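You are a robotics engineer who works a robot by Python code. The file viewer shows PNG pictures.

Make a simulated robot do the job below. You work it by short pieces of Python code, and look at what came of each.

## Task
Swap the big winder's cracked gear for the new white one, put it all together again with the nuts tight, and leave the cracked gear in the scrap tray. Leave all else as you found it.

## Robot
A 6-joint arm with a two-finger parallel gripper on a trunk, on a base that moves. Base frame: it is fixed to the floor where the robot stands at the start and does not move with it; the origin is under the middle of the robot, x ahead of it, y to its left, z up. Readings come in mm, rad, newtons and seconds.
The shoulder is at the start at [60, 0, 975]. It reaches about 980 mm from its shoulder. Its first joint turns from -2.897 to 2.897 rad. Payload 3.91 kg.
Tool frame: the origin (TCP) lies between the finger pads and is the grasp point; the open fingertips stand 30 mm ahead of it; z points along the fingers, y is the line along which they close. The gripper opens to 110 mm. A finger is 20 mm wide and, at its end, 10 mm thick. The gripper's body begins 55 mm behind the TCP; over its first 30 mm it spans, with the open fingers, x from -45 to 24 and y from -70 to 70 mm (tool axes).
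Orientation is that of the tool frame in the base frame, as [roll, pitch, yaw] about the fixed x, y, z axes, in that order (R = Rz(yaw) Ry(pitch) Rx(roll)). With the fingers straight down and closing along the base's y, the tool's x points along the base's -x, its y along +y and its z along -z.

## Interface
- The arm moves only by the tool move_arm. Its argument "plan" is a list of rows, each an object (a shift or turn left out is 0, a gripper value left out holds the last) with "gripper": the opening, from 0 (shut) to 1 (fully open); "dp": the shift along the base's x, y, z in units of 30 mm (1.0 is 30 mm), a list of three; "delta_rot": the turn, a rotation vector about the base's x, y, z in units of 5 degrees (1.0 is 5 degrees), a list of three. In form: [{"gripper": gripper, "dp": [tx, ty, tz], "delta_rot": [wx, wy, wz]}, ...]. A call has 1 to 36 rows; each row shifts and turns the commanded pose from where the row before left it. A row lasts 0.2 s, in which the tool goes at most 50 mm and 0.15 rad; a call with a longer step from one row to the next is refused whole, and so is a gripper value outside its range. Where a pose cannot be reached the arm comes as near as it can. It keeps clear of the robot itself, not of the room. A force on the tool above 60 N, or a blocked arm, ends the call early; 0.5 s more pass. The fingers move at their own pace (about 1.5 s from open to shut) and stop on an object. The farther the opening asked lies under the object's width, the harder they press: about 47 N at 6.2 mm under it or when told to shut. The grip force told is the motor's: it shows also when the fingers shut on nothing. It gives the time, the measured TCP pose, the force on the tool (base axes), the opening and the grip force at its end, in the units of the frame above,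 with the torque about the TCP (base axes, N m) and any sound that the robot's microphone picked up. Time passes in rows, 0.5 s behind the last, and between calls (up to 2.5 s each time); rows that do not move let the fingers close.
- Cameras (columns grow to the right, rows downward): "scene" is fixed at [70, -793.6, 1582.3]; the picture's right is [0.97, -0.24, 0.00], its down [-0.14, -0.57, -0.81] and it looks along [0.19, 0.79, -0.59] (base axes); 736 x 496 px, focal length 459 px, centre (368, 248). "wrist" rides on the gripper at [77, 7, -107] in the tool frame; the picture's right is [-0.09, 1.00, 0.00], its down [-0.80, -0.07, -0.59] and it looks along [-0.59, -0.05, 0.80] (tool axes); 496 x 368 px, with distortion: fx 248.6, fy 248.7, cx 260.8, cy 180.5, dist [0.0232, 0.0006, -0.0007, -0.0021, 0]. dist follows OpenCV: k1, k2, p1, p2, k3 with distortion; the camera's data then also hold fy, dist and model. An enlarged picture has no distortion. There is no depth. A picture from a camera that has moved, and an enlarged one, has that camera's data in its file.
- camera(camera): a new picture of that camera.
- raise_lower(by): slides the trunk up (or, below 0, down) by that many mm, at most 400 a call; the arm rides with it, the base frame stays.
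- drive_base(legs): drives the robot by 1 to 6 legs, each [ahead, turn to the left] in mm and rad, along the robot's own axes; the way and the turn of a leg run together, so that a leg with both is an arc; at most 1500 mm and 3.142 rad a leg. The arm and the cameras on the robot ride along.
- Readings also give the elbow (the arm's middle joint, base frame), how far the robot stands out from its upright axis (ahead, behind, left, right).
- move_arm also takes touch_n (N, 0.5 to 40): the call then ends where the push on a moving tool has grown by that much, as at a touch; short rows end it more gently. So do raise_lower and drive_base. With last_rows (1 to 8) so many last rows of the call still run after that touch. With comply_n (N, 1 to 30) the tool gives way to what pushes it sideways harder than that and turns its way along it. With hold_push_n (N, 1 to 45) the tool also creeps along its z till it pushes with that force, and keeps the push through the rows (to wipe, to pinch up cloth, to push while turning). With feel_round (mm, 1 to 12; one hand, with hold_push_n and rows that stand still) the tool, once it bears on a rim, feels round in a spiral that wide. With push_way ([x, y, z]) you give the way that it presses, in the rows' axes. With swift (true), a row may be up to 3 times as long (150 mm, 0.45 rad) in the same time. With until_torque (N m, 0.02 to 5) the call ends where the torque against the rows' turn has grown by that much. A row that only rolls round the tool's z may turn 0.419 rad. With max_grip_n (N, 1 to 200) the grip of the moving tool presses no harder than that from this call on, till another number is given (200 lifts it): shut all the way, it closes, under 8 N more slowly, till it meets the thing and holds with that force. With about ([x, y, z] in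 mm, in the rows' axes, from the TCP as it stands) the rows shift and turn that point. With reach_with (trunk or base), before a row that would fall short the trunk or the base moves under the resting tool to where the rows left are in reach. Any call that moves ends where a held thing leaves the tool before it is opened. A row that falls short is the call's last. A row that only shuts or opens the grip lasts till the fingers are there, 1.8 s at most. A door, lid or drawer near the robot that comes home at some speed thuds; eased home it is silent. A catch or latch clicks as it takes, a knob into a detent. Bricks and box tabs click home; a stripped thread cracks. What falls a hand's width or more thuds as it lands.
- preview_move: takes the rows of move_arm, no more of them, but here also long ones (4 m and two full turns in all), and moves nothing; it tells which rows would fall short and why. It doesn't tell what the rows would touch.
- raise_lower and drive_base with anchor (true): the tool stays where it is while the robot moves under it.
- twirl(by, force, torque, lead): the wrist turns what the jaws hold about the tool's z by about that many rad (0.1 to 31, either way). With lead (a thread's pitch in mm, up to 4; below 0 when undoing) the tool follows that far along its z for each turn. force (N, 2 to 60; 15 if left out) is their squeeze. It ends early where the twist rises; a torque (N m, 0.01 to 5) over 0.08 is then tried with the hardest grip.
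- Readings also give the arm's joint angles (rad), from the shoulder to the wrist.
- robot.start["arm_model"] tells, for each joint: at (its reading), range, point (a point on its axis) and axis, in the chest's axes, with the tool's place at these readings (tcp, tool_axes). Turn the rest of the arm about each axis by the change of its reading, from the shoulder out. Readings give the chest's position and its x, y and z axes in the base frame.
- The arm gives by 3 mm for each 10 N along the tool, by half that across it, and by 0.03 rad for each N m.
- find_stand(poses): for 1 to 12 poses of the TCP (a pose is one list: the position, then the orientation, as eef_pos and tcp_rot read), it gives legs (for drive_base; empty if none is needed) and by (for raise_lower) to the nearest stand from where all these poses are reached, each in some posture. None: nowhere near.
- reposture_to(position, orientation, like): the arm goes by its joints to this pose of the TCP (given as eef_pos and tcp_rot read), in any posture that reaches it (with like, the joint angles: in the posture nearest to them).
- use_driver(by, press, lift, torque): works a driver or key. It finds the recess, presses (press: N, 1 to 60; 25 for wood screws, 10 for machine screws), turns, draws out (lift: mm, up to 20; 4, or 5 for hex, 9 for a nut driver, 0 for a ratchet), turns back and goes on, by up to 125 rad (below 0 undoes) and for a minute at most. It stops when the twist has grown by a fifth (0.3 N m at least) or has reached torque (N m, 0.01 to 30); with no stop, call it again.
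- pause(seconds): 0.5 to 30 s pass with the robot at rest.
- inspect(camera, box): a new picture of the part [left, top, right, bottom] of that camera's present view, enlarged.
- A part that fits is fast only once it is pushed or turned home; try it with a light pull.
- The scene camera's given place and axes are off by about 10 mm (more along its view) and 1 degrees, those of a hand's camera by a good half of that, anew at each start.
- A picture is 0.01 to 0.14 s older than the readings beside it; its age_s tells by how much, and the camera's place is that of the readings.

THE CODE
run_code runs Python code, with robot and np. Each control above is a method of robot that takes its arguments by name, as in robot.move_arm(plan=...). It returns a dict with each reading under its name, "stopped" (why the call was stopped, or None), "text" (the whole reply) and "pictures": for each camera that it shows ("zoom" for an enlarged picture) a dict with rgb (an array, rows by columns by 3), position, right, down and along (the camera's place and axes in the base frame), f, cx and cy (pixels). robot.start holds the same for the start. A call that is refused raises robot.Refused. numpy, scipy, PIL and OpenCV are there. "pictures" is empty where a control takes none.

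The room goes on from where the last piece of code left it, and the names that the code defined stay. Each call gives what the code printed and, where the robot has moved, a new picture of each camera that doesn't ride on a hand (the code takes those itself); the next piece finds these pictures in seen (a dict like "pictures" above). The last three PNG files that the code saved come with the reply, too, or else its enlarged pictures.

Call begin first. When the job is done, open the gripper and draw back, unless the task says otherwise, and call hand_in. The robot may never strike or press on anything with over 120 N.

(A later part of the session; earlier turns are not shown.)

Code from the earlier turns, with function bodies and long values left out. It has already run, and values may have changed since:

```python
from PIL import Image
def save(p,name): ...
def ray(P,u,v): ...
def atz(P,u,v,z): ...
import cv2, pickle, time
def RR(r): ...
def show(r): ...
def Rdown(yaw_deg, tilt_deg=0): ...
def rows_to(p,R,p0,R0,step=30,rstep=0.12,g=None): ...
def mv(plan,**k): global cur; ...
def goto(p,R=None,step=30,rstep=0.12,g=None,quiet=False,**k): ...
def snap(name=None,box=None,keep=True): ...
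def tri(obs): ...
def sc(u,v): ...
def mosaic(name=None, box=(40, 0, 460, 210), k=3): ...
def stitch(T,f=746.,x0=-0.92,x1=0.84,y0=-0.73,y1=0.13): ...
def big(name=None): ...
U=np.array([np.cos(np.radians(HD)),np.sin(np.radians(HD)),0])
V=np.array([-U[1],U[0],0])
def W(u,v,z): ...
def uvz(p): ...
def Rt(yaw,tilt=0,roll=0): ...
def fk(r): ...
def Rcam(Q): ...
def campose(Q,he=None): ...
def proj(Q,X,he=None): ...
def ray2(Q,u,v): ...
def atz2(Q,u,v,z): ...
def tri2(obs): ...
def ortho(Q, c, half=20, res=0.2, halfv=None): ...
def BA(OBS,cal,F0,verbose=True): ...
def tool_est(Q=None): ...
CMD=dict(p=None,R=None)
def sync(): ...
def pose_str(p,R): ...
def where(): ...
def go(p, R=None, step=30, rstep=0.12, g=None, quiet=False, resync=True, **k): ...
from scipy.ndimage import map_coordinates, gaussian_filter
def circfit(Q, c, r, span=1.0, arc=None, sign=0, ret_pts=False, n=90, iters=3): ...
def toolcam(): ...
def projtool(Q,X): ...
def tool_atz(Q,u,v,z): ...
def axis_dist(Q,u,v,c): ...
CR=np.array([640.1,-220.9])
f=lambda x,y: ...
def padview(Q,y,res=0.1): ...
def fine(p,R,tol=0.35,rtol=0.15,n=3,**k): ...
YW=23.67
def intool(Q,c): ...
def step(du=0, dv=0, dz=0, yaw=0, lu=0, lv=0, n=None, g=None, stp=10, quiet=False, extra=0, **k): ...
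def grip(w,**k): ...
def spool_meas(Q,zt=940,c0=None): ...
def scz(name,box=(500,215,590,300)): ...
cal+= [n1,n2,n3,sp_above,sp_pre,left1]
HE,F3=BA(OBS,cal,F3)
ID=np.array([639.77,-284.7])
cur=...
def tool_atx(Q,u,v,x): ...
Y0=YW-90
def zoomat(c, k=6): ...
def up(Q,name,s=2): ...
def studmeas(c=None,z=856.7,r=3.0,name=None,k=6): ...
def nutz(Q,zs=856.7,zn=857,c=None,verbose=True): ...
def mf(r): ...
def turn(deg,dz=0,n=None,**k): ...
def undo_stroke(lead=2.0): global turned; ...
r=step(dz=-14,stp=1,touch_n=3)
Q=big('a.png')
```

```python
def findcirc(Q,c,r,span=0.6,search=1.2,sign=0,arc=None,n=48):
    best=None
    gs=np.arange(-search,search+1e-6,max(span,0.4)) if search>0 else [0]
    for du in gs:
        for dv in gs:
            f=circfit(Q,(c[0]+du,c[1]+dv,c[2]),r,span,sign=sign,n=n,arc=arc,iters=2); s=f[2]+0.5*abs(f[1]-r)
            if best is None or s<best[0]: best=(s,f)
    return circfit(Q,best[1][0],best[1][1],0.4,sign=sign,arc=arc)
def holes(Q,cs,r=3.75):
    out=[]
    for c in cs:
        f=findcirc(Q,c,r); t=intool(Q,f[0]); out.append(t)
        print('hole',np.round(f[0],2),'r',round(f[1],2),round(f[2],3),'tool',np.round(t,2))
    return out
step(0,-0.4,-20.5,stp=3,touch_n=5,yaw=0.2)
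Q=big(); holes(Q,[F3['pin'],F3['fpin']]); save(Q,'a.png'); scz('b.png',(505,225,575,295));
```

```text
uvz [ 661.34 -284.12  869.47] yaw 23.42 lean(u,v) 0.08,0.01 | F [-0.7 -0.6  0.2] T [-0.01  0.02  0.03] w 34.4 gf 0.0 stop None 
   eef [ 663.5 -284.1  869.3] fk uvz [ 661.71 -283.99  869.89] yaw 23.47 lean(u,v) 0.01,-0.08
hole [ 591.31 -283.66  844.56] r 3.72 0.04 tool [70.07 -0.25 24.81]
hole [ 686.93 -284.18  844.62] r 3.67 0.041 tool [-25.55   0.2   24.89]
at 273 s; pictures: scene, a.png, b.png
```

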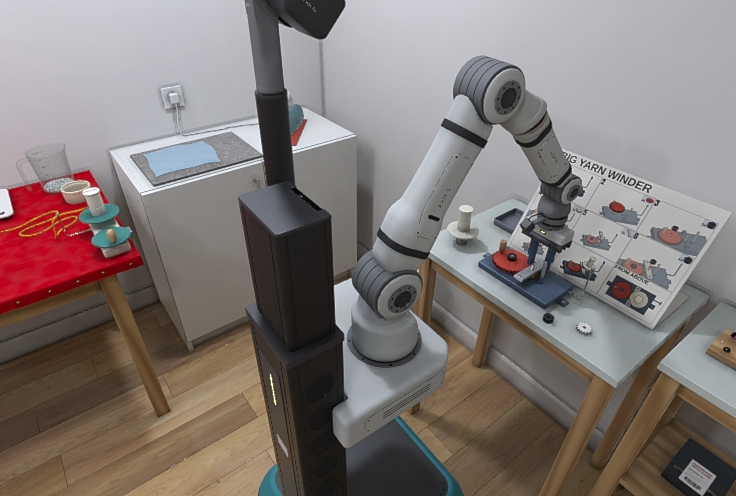

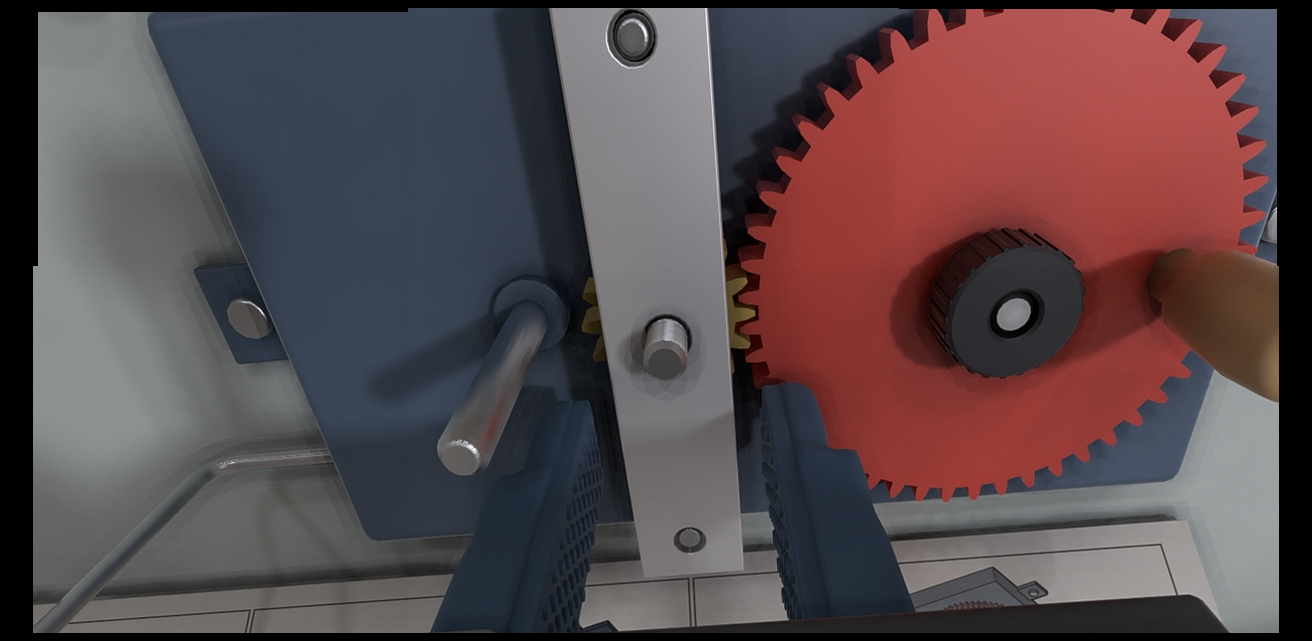

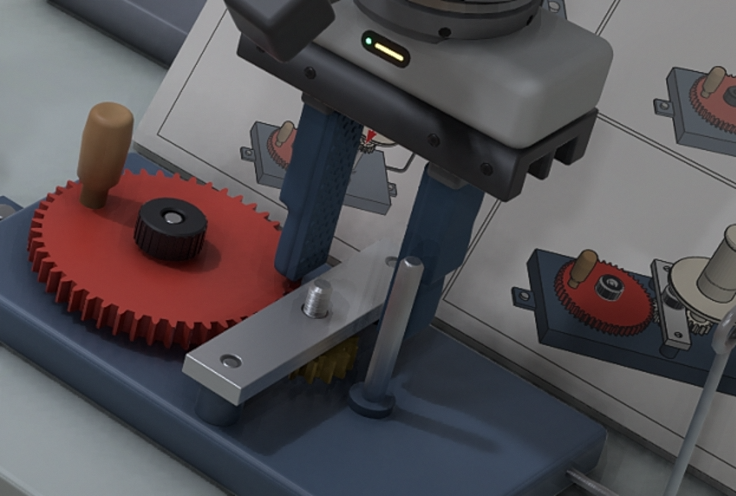

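```python
step(0,0,-1.5,stp=1,touch_n=4,yaw=0.2)
grip(0,max_grip_n=45)
br_grip=big(); br_grip_r=cur; holes(br_grip,[F3['pin'],F3['fpin']])
r=step(dz=8,stp=1,touch_n=8)
if not r['stopped']: r=step(dz=12,stp=2,touch_n=8)
Q=big('a.png'); br_lift=Q; scz('b.png',(505,225,575,295));
```

```text
uvz [ 661.94 -285.48  867.98] yaw 23.88 lean(u,v) 0.01,-0.01 | F [-0.7  0.3 -0.4] T [-0.01 -0.01  0.  ] w 34.4 gf 0.1 stop None 
   eef [ 662.3 -285.3  868.4] fk uvz [ 661.82 -284.43  869.21] yaw 24.10 lean(u,v) 0.13,-0.09
uvz [ 662.08 -285.46  867.69] yaw 23.86 lean(u,v) 0.02,-0.01 | F [0.6 0.3 1.1] T [-0.02 -0.02  0.01] w 23.0 gf 47.0 stop None 
hole [ 592.39 -284.62  844.56] r 3.81 0.045 tool [69.7   0.67 23.1 ]
hole [ 687.76 -285.42  844.62] r 3.67 0.04 tool [-25.68   0.11  23.08]
uvz [ 661.75 -286.82  876.9 ] yaw 23.97 lean(u,v) 0.11,0.06 | F [0.7 0.5 0.3] T [ 0.01 -0.01 -0.04] w 23.0 gf 47.5 stop None 
   eef [ 661.2 -285.3  875.6] fk uvz [ 661.16 -284.14  877.09] yaw 24.02 lean(u,v) 0.03,-0.00
uvz [ 662.8  -284.41  888.44] yaw 24.07 lean(u,v) 0.12,-0.07 | F [ 0.7  0.  -0.6] T [0. 0. 0.] w 23.0 gf 47.2 stop None 
   eef [ 662.3 -285.4  888.5] fk uvz [ 661.54 -283.66  889.07] yaw 24.02 lean(u,v) 0.03,-0.00
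at 279 s; pictures: scene, a.png, b.png
```

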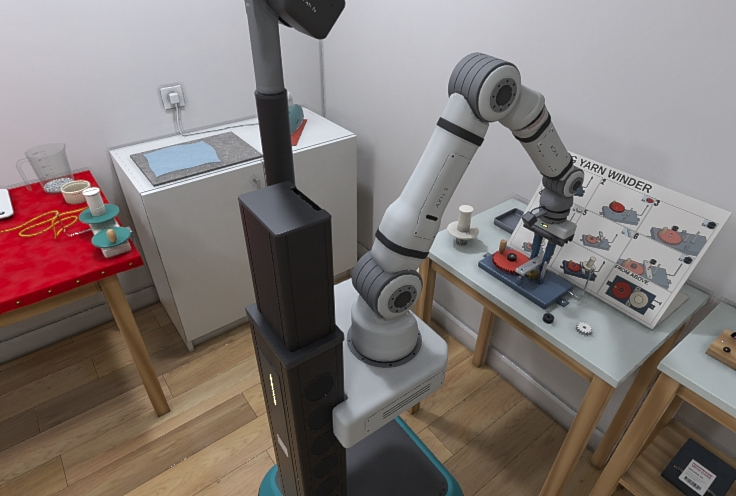

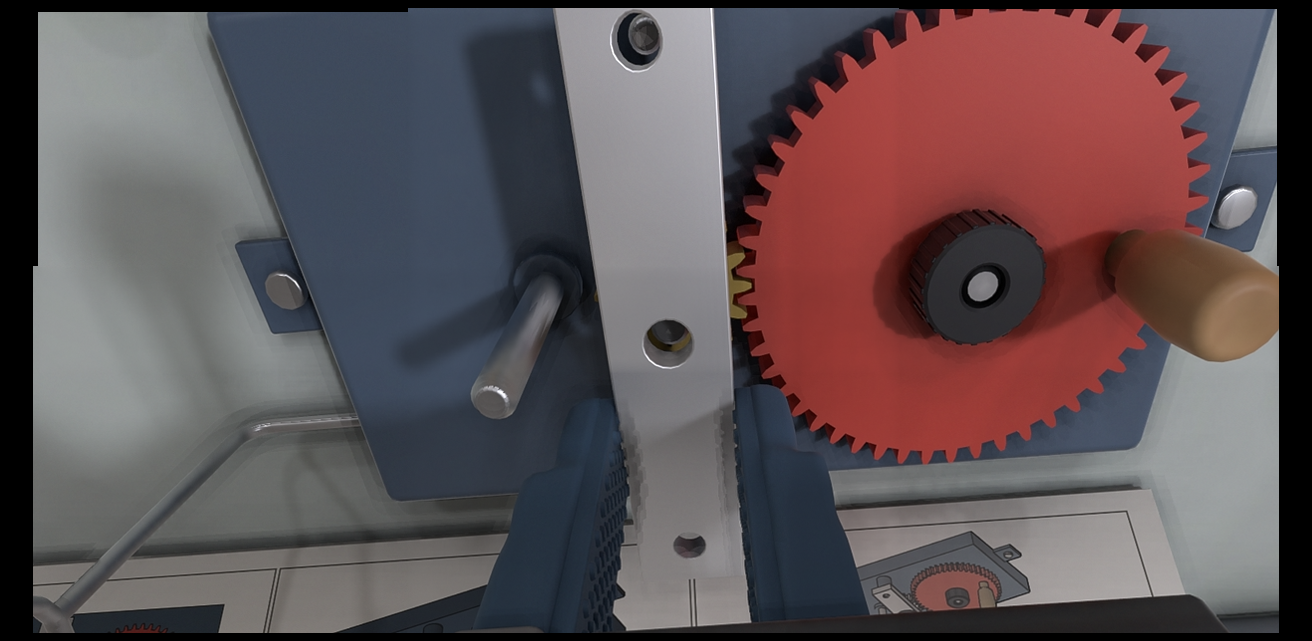

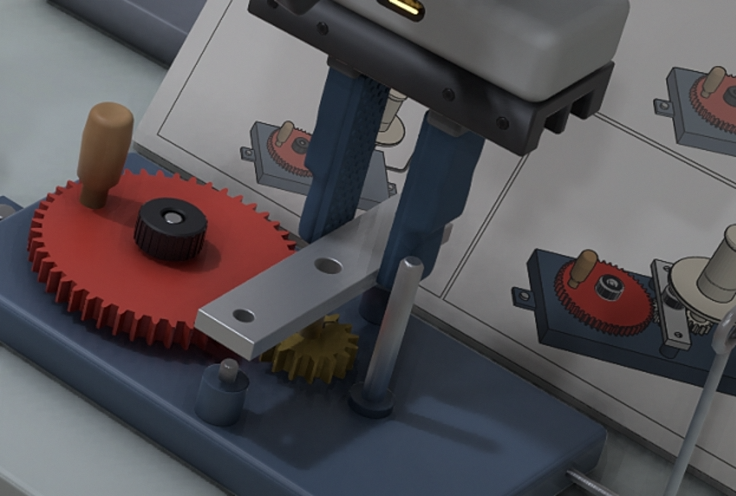

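```python
step(dz=78,stp=15,quiet=True)
go((658,-542,966),Rt(YW),stp:=25)
go((658,-542,842),Rt(YW),stp:=15)
r=step(dz=-15,stp=1,touch_n=3)
br_set_r=cur
Q=big('a.png')
```

```text
uvz [ 656.46 -540.73  967.76] yaw 23.52 lean(u,v) 0.02,0.19 | F [ 0.   0.3 -0.4] T [ 0.01 -0.01  0.03] w 23.0 gf 47.1 stop None 
uvz [ 659.8  -542.03  839.1 ] yaw 23.60 lean(u,v) 0.12,0.13 | F [ 0.1  0.2 -1.1] T [-0.02 -0.05 -0.04] w 23.0 gf 46.9 stop None 
uvz [ 659.46 -542.82  831.4 ] yaw 23.55 lean(u,v) 0.11,0.13 | F [-0.4 -0.1  0.9] T [-0.01 -0.05  0.  ] w 23.0 gf 47.1 stop stopped in row 11: the force on the tool changed by as much as was asked; the commanded pose now lies on the row's line, as far along as the tool got 
   eef [ 660.  -543.3  831.6] fk uvz [ 659.68 -541.15  832.23] yaw 23.61 lean(u,v) 0.00,0.15
at 288 s; pictures: scene, a.png
```

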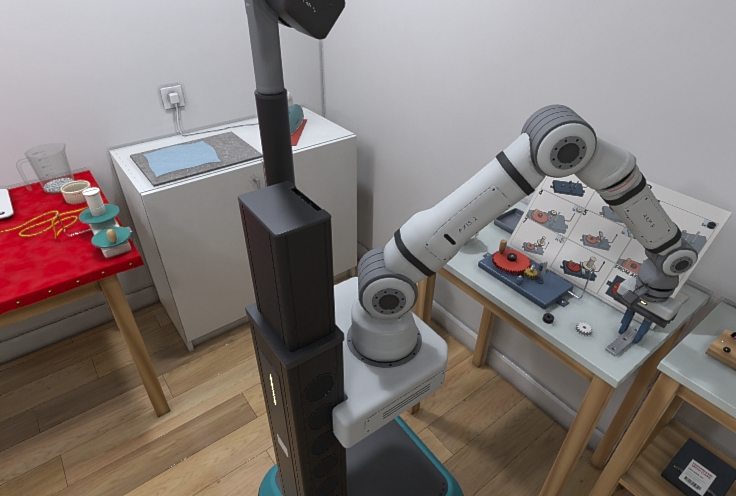

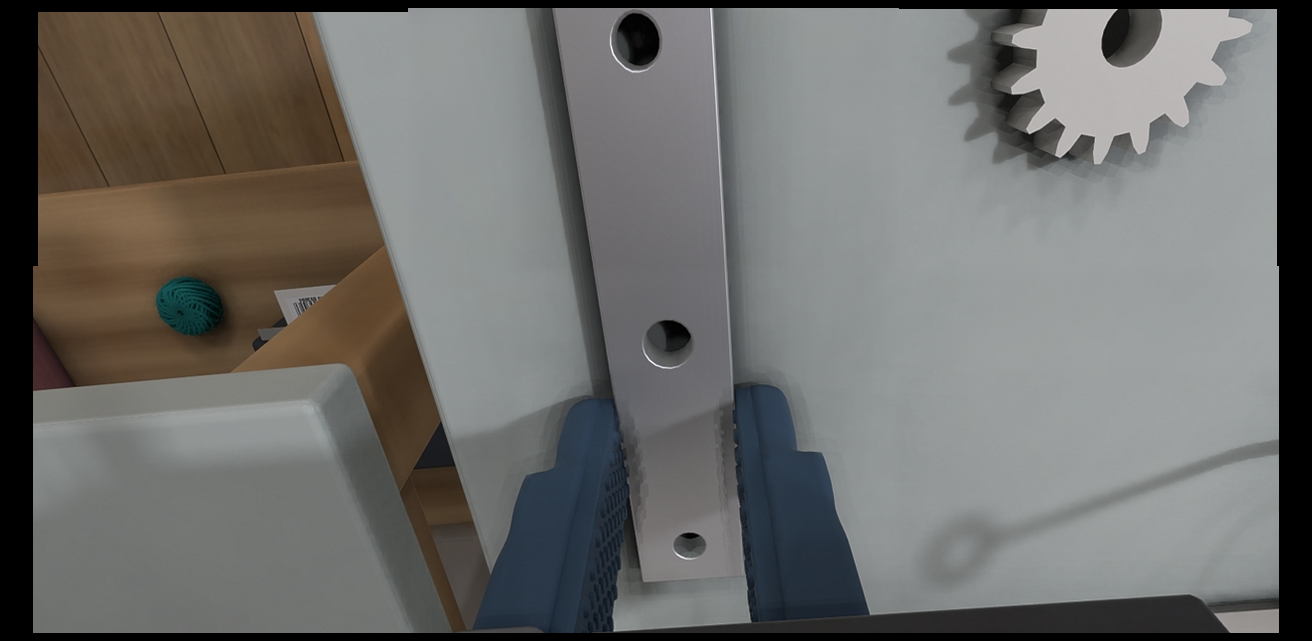

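```python
grip(34); br_tab=big()
step(dz=135,stp=15,quiet=True)
go((ID[0],ID[1],966),Rt(Y0),stp:=25,g=48/110)
go((ID[0],ID[1],890),Rt(Y0),stp:=12)
Q=big('a.png'); old_big=Q
Q=zoomat((ID[0],ID[1],835),4.5); up(Q,'b.png'); old_z=Q
```

```text
uvz [ 659.52 -542.85  831.18] yaw 23.56 lean(u,v) 0.10,0.13 | F [ 0.5  0.8 -0.3] T [-0.02 -0.    0.02] w 34.0 gf 0.0 stop None 
uvz [ 641.38 -282.29  965.35] yaw -66.46 lean(u,v) 0.03,0.01 | F [ 0.9 -0.1 -0.1] T [ 0.04 -0.01  0.02] w 47.9 gf 0.1 stop None 
uvz [ 638.79 -285.71  889.37] yaw -66.53 lean(u,v) -0.03,0.00 | F [-0.1  0.5  0.1] T [0.   0.   0.03] w 47.9 gf 0.1 stop None
at 297 s; pictures: scene, a.png, b.png
```

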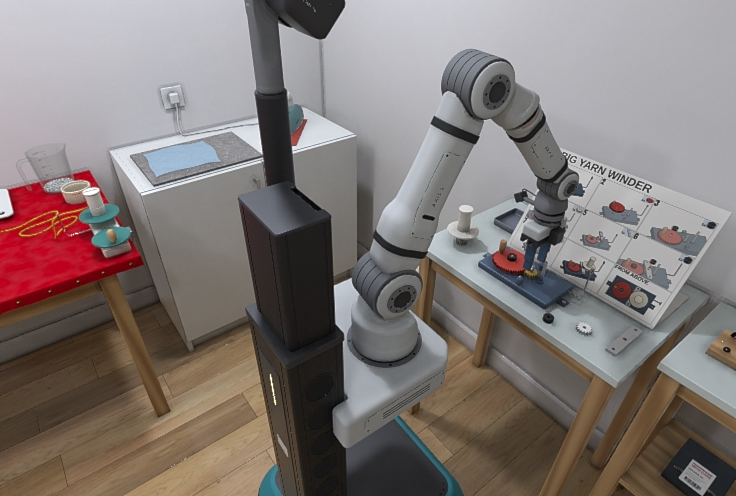

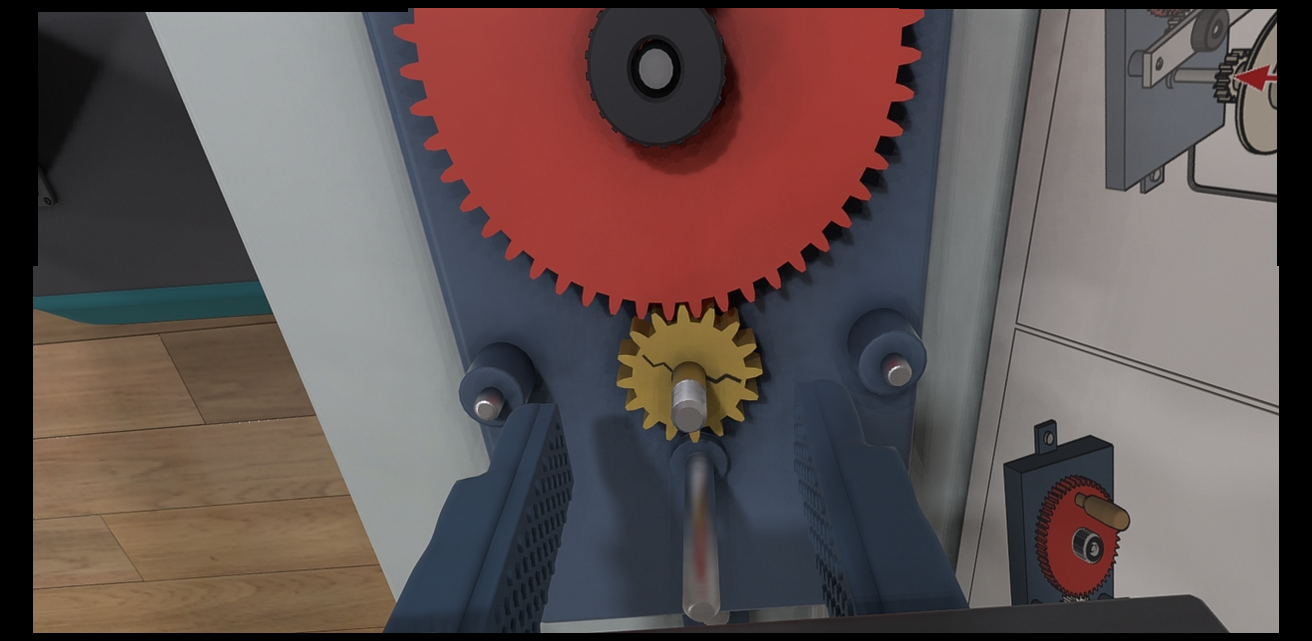

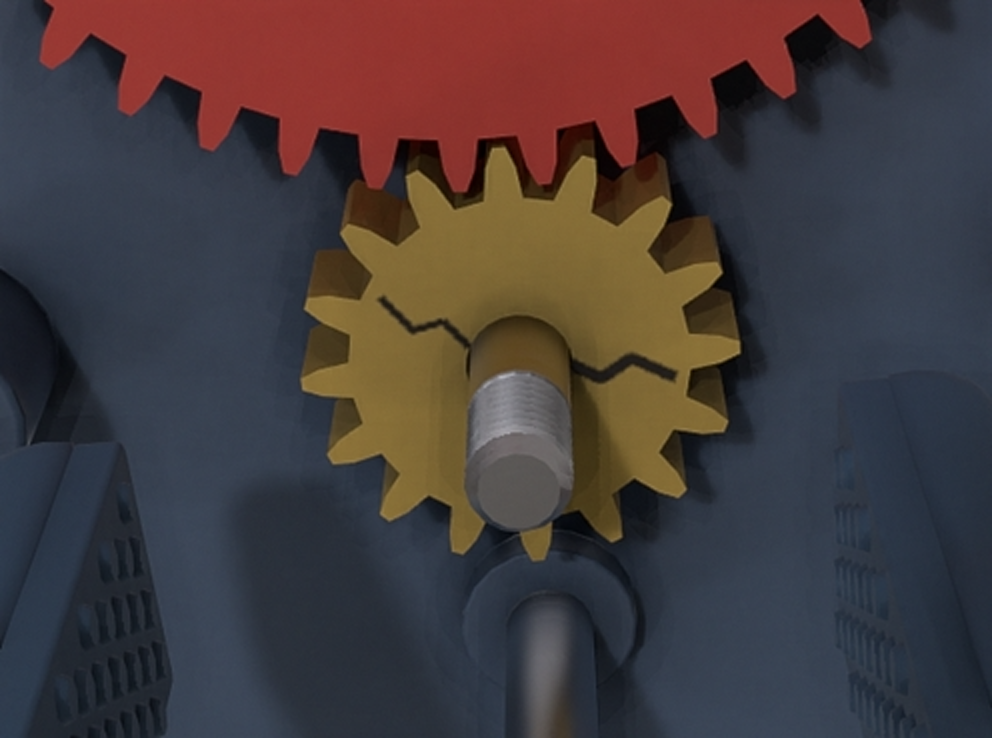

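```python
def phase(Q,c,r,N,arc=(0,360),ch=None):
    # angle (deg, from +u toward +v) of a tooth centre, modulo 360/N
    a=np.radians(np.arange(arc[0],arc[1],0.1)); out=[]
    im=Q['rgb'].astype(np.float32)
    s=im.sum(-1) if ch is None else im@np.array(ch,np.float32)
    acc=0
    for rr in np.atleast_1d(r):
        X=(c[0]+rr*np.cos(a))[:,None]*U+(c[1]+rr*np.sin(a))[:,None]*V+np.array([0,0,c[2]])
        m=proj(Q,X); p=map_coordinates(s,[m[:,1],m[:,0]],order=1,mode='nearest')
        acc=acc+((p-p.mean())*np.exp(1j*N*a)).sum()
    return (np.degrees(np.angle(acc))/N)%(360/N)
f=findcirc(old_z,(ID[0],ID[1],856.7),3.0,0.5); print(f)
im=ortho(old_z,(f[0][0],f[0][1],835),24,0.06); 
cv2.circle(im,(400,400),300,(0,255,0),1); cv2.line(im,(0,400),(800,400),(0,255,0),1); cv2.line(im,(400,0),(400,800),(0,255,0),1)
Image.fromarray(im).save('a.png')
c=np.array([f[0][0],f[0][1],835])
print('old',phase(old_z,c,[16,17],16,arc=(135,405),ch=(1,1,-1)),'red',phase(old_big,c+np.array([0.35,64,0]),[48,49],48,arc=(195,345),ch=(1,-1,0)))
print('new',[phase(cal[i],circfit(cal[i],F3['gear'],4.25,1.0)[0],[16,17],16,ch=(1,-0.7,0)) for i in range(8,15)])
e=intool(old_z,f[0]); err=uvz(tool_est(old_z)[1]@np.array([e[0],e[1],0])); print(err)
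step(err[0]*0.6,err[1]*0.6,-32,stp=3,touch_n=5,g=45)
Q=zoomat((ID[0],ID[1],843),4); up(Q,'b.png'); f=findcirc(Q,(ID[0],ID[1],856.7),3.0,0.5); print(f,intool(Q,f[0])); scz('c.png',(505,225,575,295));
```

```text
(array([ 641.114, -284.96 ,  856.7  ]), np.float64(3.0493904464802983), np.float64(0.06388741652940966))
old 22.15236529668415 red 3.449423399849795
new [np.float64(18.800775101834017), np.float64(18.878383629054696), np.float64(19.34902882454412), np.float64(18.9154574745962), np.float64(18.99906708592253), np.float64(18.88461745953895), np.float64(18.684463988649924)]
[ 2.339  0.751 -0.001]
uvz [ 639.08 -285.55  857.6 ] yaw -66.25 lean(u,v) -0.10,0.06 | F [ 0.3 -0.8 -0.1] T [ 0.03 -0.01 -0.01] w 44.9 gf 0.1 stop None 
   eef [ 638.4 -285.6  857.4] fk uvz [ 639.01 -284.64  858.  ] yaw -66.37 lean(u,v) -0.13,0.09
(array([ 639.168, -284.906,  856.7  ]), np.float64(2.9557385038751725), np.float64(0.020547666813606424)) [0.643 0.089 0.9  ]
at 299 s; pictures: scene, a.png, b.png, c.png
```

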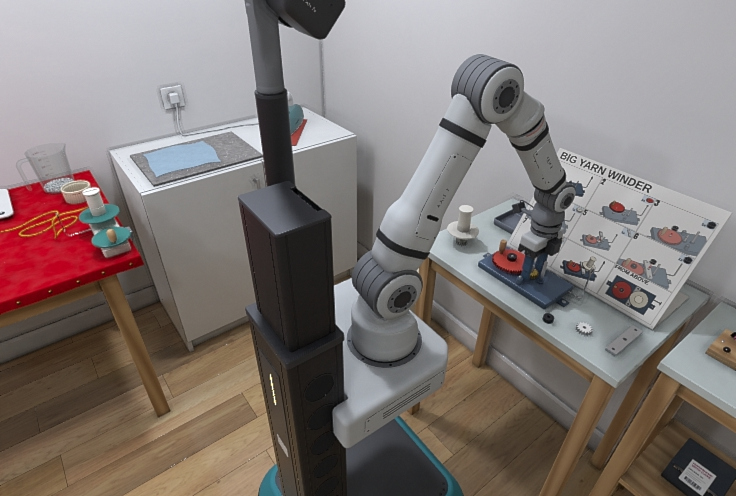

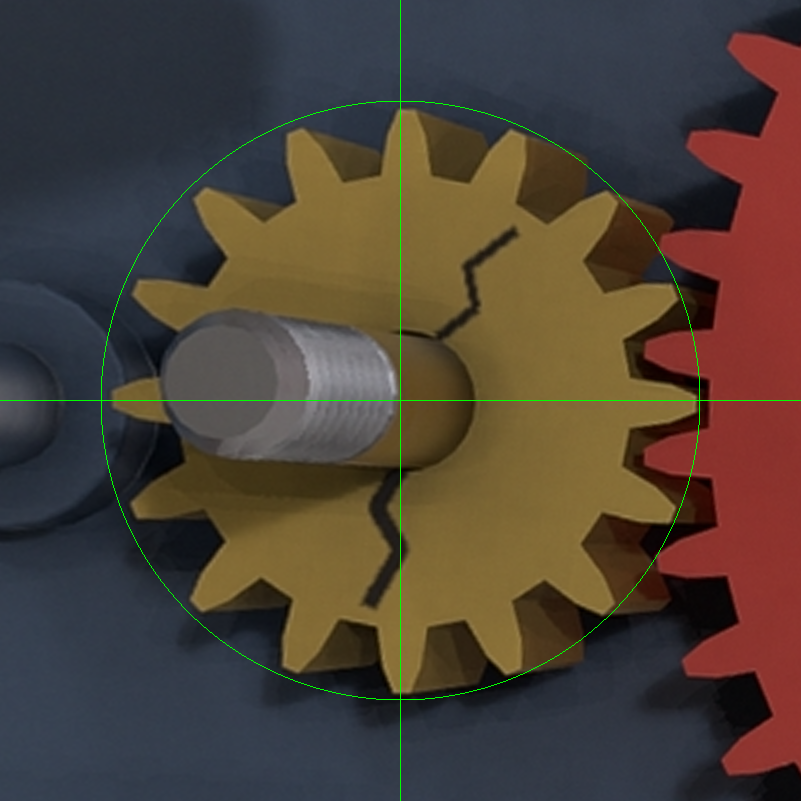

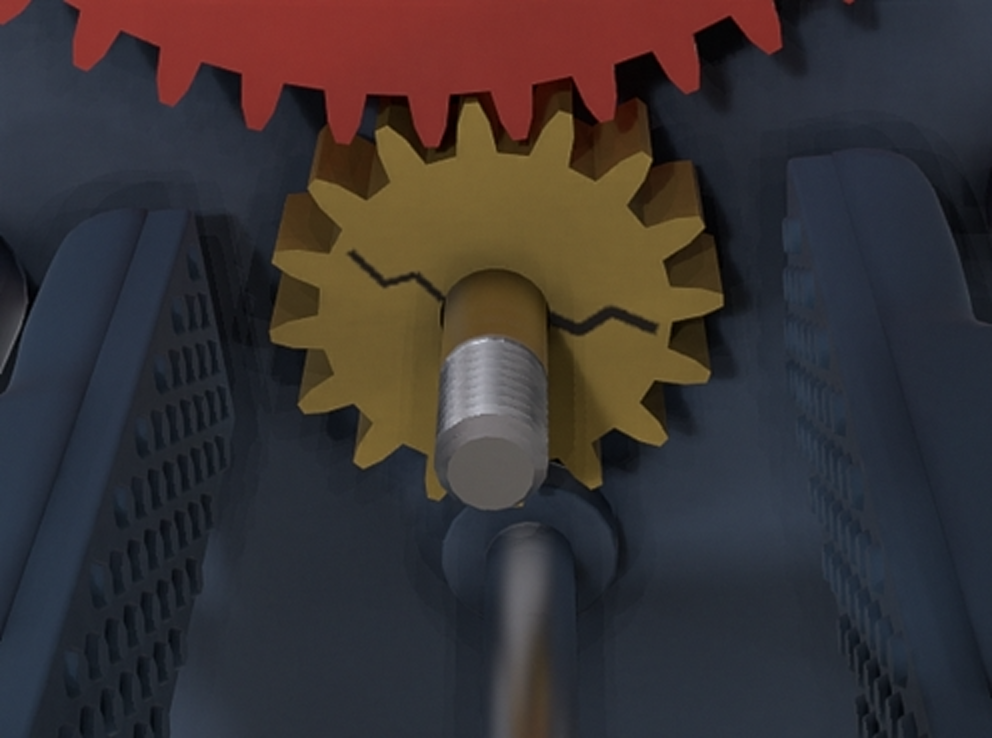

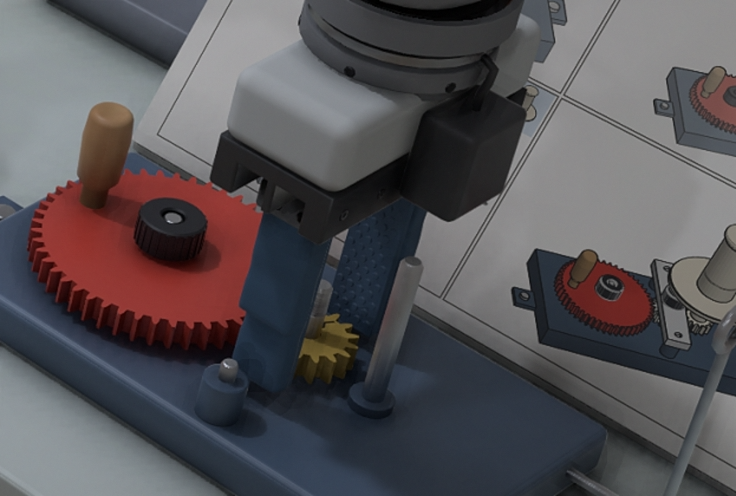

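```python
grip(0,max_grip_n=25)
old_grip=zoomat((ID[0],ID[1],843),4); old_grip_r=cur
r=step(dz=14,stp=1.5,touch_n=8)
if not r['stopped']: r=step(dz=24,stp=3,touch_n=8)
Q=big('a.png'); scz('b.png',(505,225,575,295));
```

```text
uvz [ 639.21 -285.55  858.02] yaw -66.24 lean(u,v) -0.15,0.05 | F [-0.6 -0.1 -0.5] T [-0.01  0.02  0.01] w 33.9 gf 23.0 stop None 
uvz [ 640.07 -284.41  872.15] yaw -66.37 lean(u,v) -0.03,0.09 | F [ 0.5  0.3 -0.5] T [0.   0.01 0.01] w 33.9 gf 23.1 stop None 
   eef [ 639.4 -284.8  872.2] fk uvz [ 639.84 -284.72  872.65] yaw -66.48 lean(u,v) -0.07,0.09
uvz [ 640.08 -284.7   896.46] yaw -66.40 lean(u,v) -0.11,0.09 | F [0.  0.5 0.3] T [0.01 0.02 0.  ] w 33.9 gf 23.0 stop None 
   eef [ 641.  -285.1  896.4] fk uvz [ 638.69 -284.54  896.71] yaw -66.36 lean(u,v) -0.18,0.11
at 305 s; pictures: scene, a.png, b.png
```

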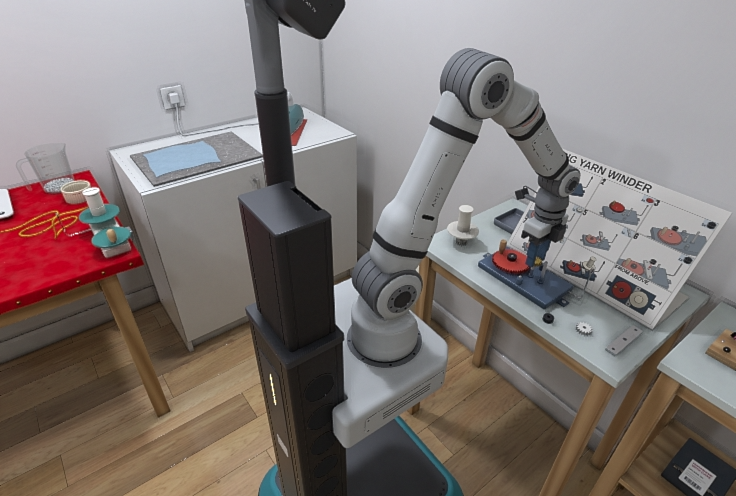

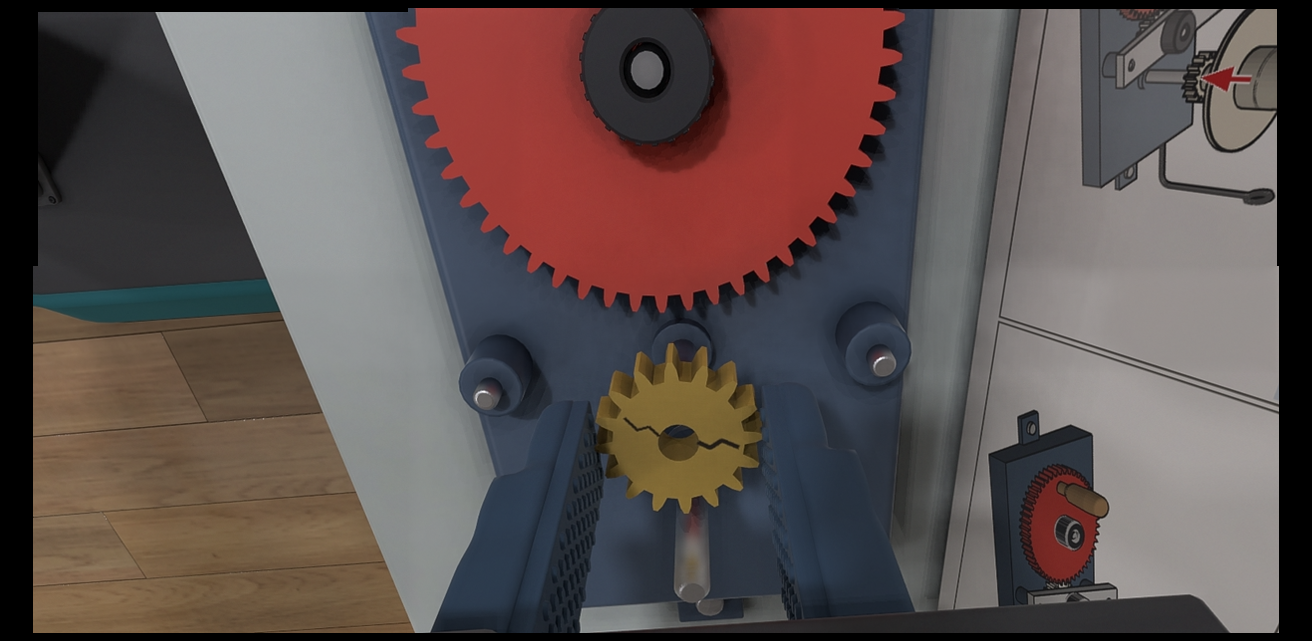

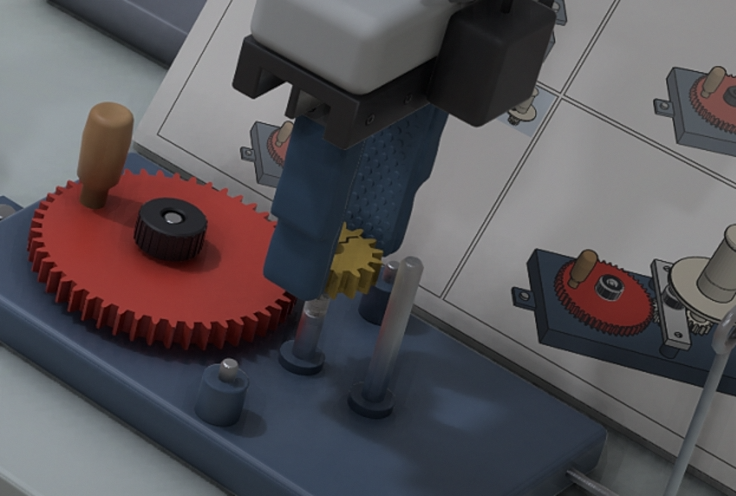

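```python
step(dz=105,stp=20,quiet=True)
go((700,-70,1000),Rt(Y0),stp:=25,quiet=True)
pl=rows_to(W(828,-72,1000),Rt(Y0),CMD['p'],CMD['R'])+rows_to(W(828,-72,835),Rt(Y0),W(828,-72,1000),Rt(Y0))
print(robot.preview_move(plan=pl)['text'])
go((828,-72,1000),Rt(Y0),stp:=20)
go((828,-72,920),Rt(Y0),stp:=8,touch_n=5)
Q=big('a.png'); scz('b.png',(460,110,620,260));
```

```text
every row is in reach
uvz [ 827.11  -73.25 1001.8 ] yaw -65.85 lean(u,v) 0.01,-0.25 | F [-0.3 -0.1 -0.6] T [-0.06  0.01  0.03] w 33.9 gf 22.2 stop None 
uvz [828.41 -72.   919.08] yaw -66.62 lean(u,v) -0.08,-0.15 | F [ 0.5  0.6 -0.2] T [ 0.01 -0.01  0.02] w 33.9 gf 22.9 stop None
at 315 s; pictures: scene, a.png, b.png
```

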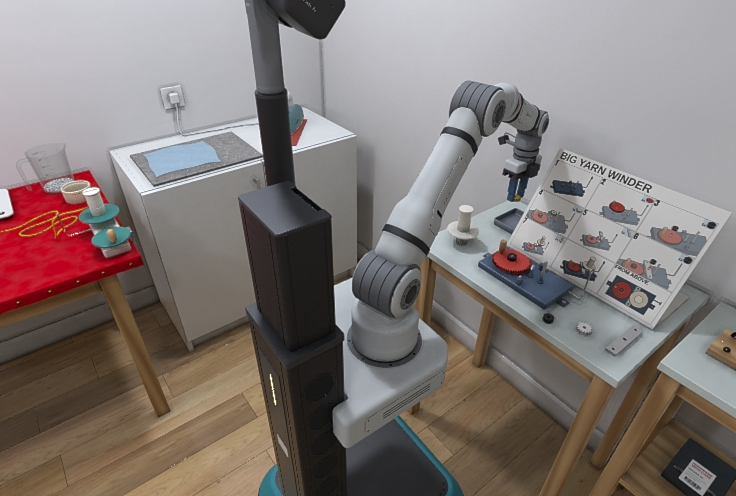

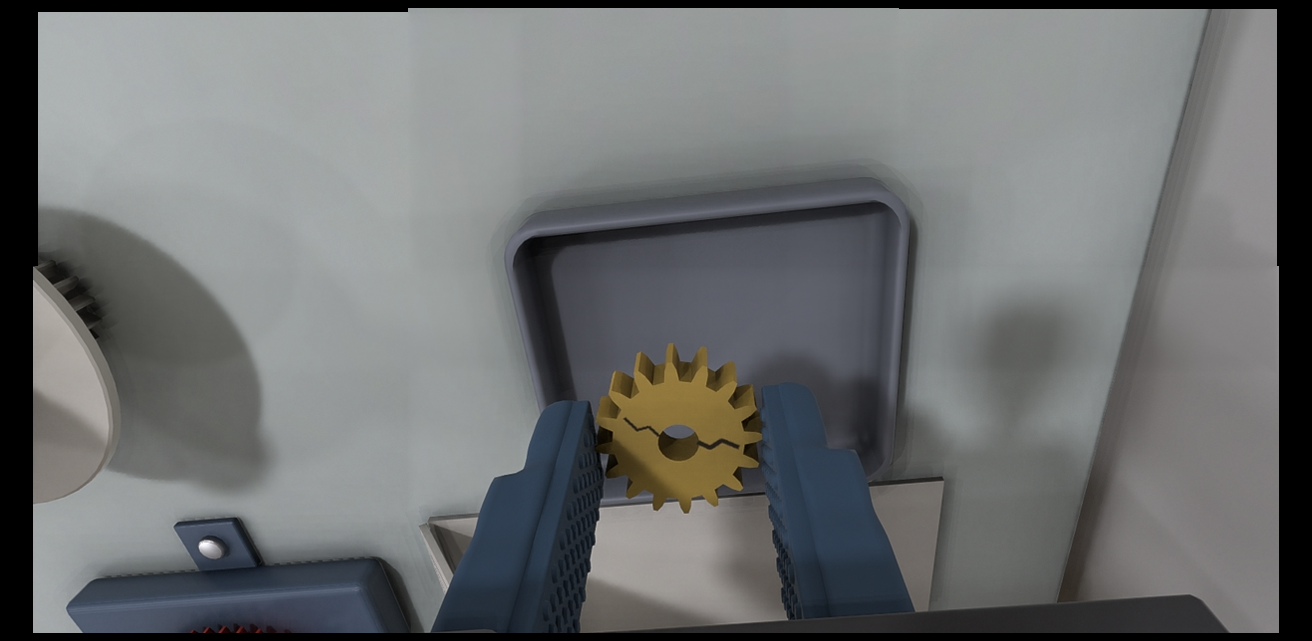

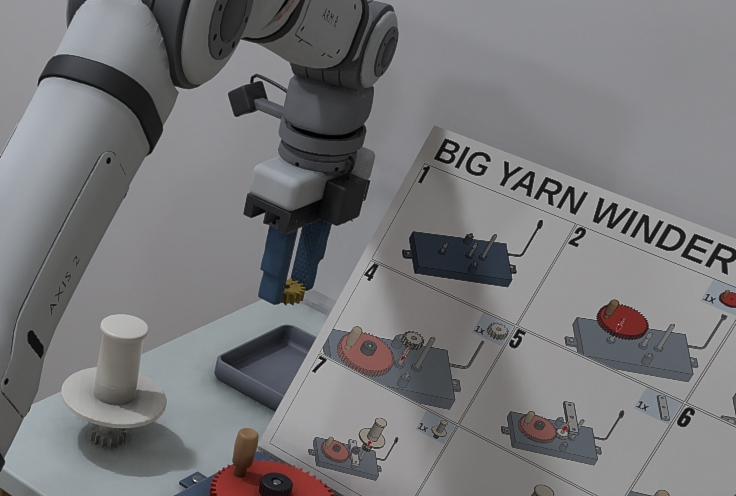

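```python
print([atz2(Q,*p,817) for p in [(700,220),(522,300),(897,330)]])
r=step(dz=-70,stp=5,touch_n=4)
scz('b.png',(460,130,600,260))
if not r['stopped']:
    r=step(dz=-20,stp=1,touch_n=3)
Q=big('a.png')
```

```text
[array([836.103, -47.088, 817.   ]), array([782.941, -63.556, 817.   ]), array([891.183, -83.41 , 817.   ])]
uvz [826.95 -72.22 849.31] yaw -66.63 lean(u,v) 0.00,-0.18 | F [-0.4 -0.1  0. ] T [-0.02 -0.02 -0.05] w 33.9 gf 22.7 stop None 
   eef [827.  -73.2 848.2] fk uvz [826.9  -70.94 849.89] yaw -66.50 lean(u,v) -0.07,-0.11
uvz [827.91 -71.79 836.5 ] yaw -66.56 lean(u,v) -0.10,-0.17 | F [-0.2  0.2  1.5] T [ 0.02  0.01 -0.01] w 33.9 gf 22.8 stop stopped in row 14: the force on the tool changed by as much as was asked; the commanded pose now lies on the row's line, as far along as the tool got 
   eef [827.4 -72.9 836.6] fk uvz [828.18 -71.95 838.51] yaw -66.62 lean(u,v) -0.11,-0.12
at 321 s; pictures: scene, b.png, a.png
```

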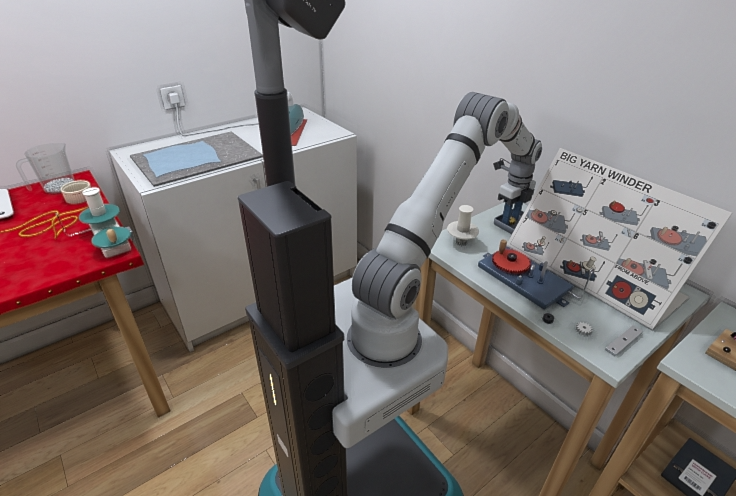

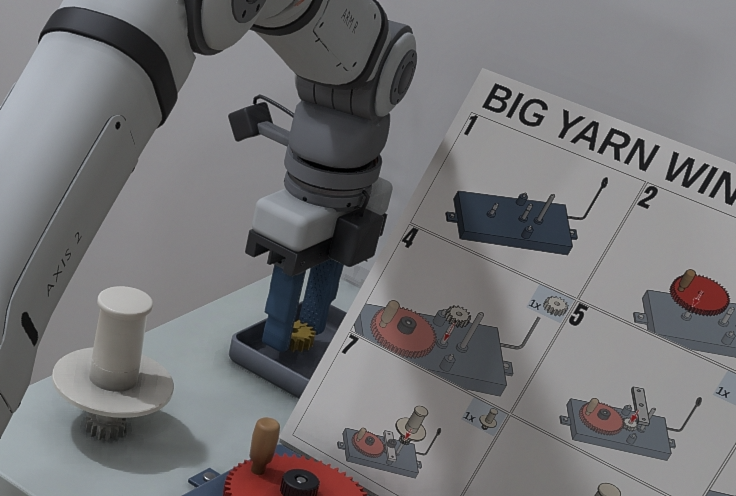

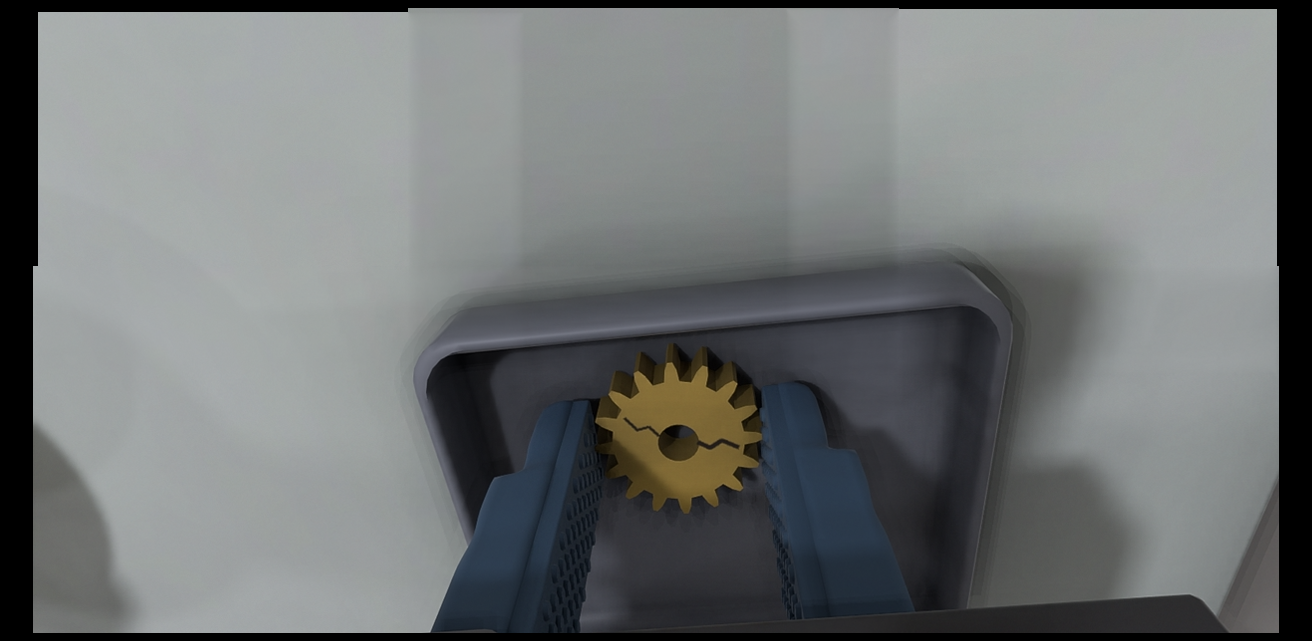

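```python
grip(44)
step(dz=60,stp=10,quiet=True); Q=big('a.png')
step(dz=105,stp=15,quiet=True)
go((700,-72,1000),Rt(Y0),stp:=25,quiet=True)
go((ID[0],ID[1],990),Rt(Y0),stp:=25,quiet=True)
go((ID[0],ID[1],925),Rt(Y0),stp:=15)
Q=big('b.png'); empty=Q
f=findcirc(Q,(ID[0],ID[1],856.7),3.0,0.5); print(f)
fc=findcirc(Q,(CR[0],CR[1],848),3.0,0.5); print(fc)
print('red',phase(Q,(fc[0][0],fc[0][1],835),[48,49],48,arc=(195,345),ch=(1,-1,0)))
step(dz=50,stp=15,quiet=True)
go((595.9,-468.2,975),Rt(31.65),stp:=25,g=46/110,quiet=True)
go((595.9,-468.2,850),Rt(31.65),stp:=15)
Q=zoomat((595.9,-468.2,810.5),4.5); up(Q,'c.png')
f=findcirc(Q,(595.9,-468.2,810.5),4.25); print(f,intool(Q,f[0]),phase(Q,f[0],[16,17],16,ch=(1,-0.7,0)))
```

```text
uvz [828.02 -71.75 836.11] yaw -66.55 lean(u,v) -0.12,-0.17 | F [-0.2 -0.2 -0.5] T [-0.01  0.01  0.01] w 44.3 gf 0.1 stop None 
uvz [ 639.65 -282.98  923.32] yaw -66.11 lean(u,v) -0.10,0.19 | F [0.  0.3 0. ] T [-0.03  0.03  0.01] w 44.3 gf 0.1 stop None 
(array([ 640.237, -284.105,  856.7  ]), np.float64(2.938446078002822), np.float64(0.039376891563880134))
(array([ 640.629, -220.336,  848.   ]), np.float64(2.987151842986562), np.float64(0.010746465110576864))
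red 3.3992841362473176
uvz [ 594.74 -468.35  850.35] yaw 31.65 lean(u,v) -0.00,-0.15 | F [0.6 0.7 1. ] T [-0.03  0.    0.02] w 46.2 gf 0.2 stop None 
(array([ 595.172, -467.841,  810.5  ]), np.float64(4.2445297110188465), np.float64(0.011158699610772871)) [-0.511  0.554 39.852] 18.875580467079022
at 338 s; pictures: scene, a.png, b.png, c.png
```

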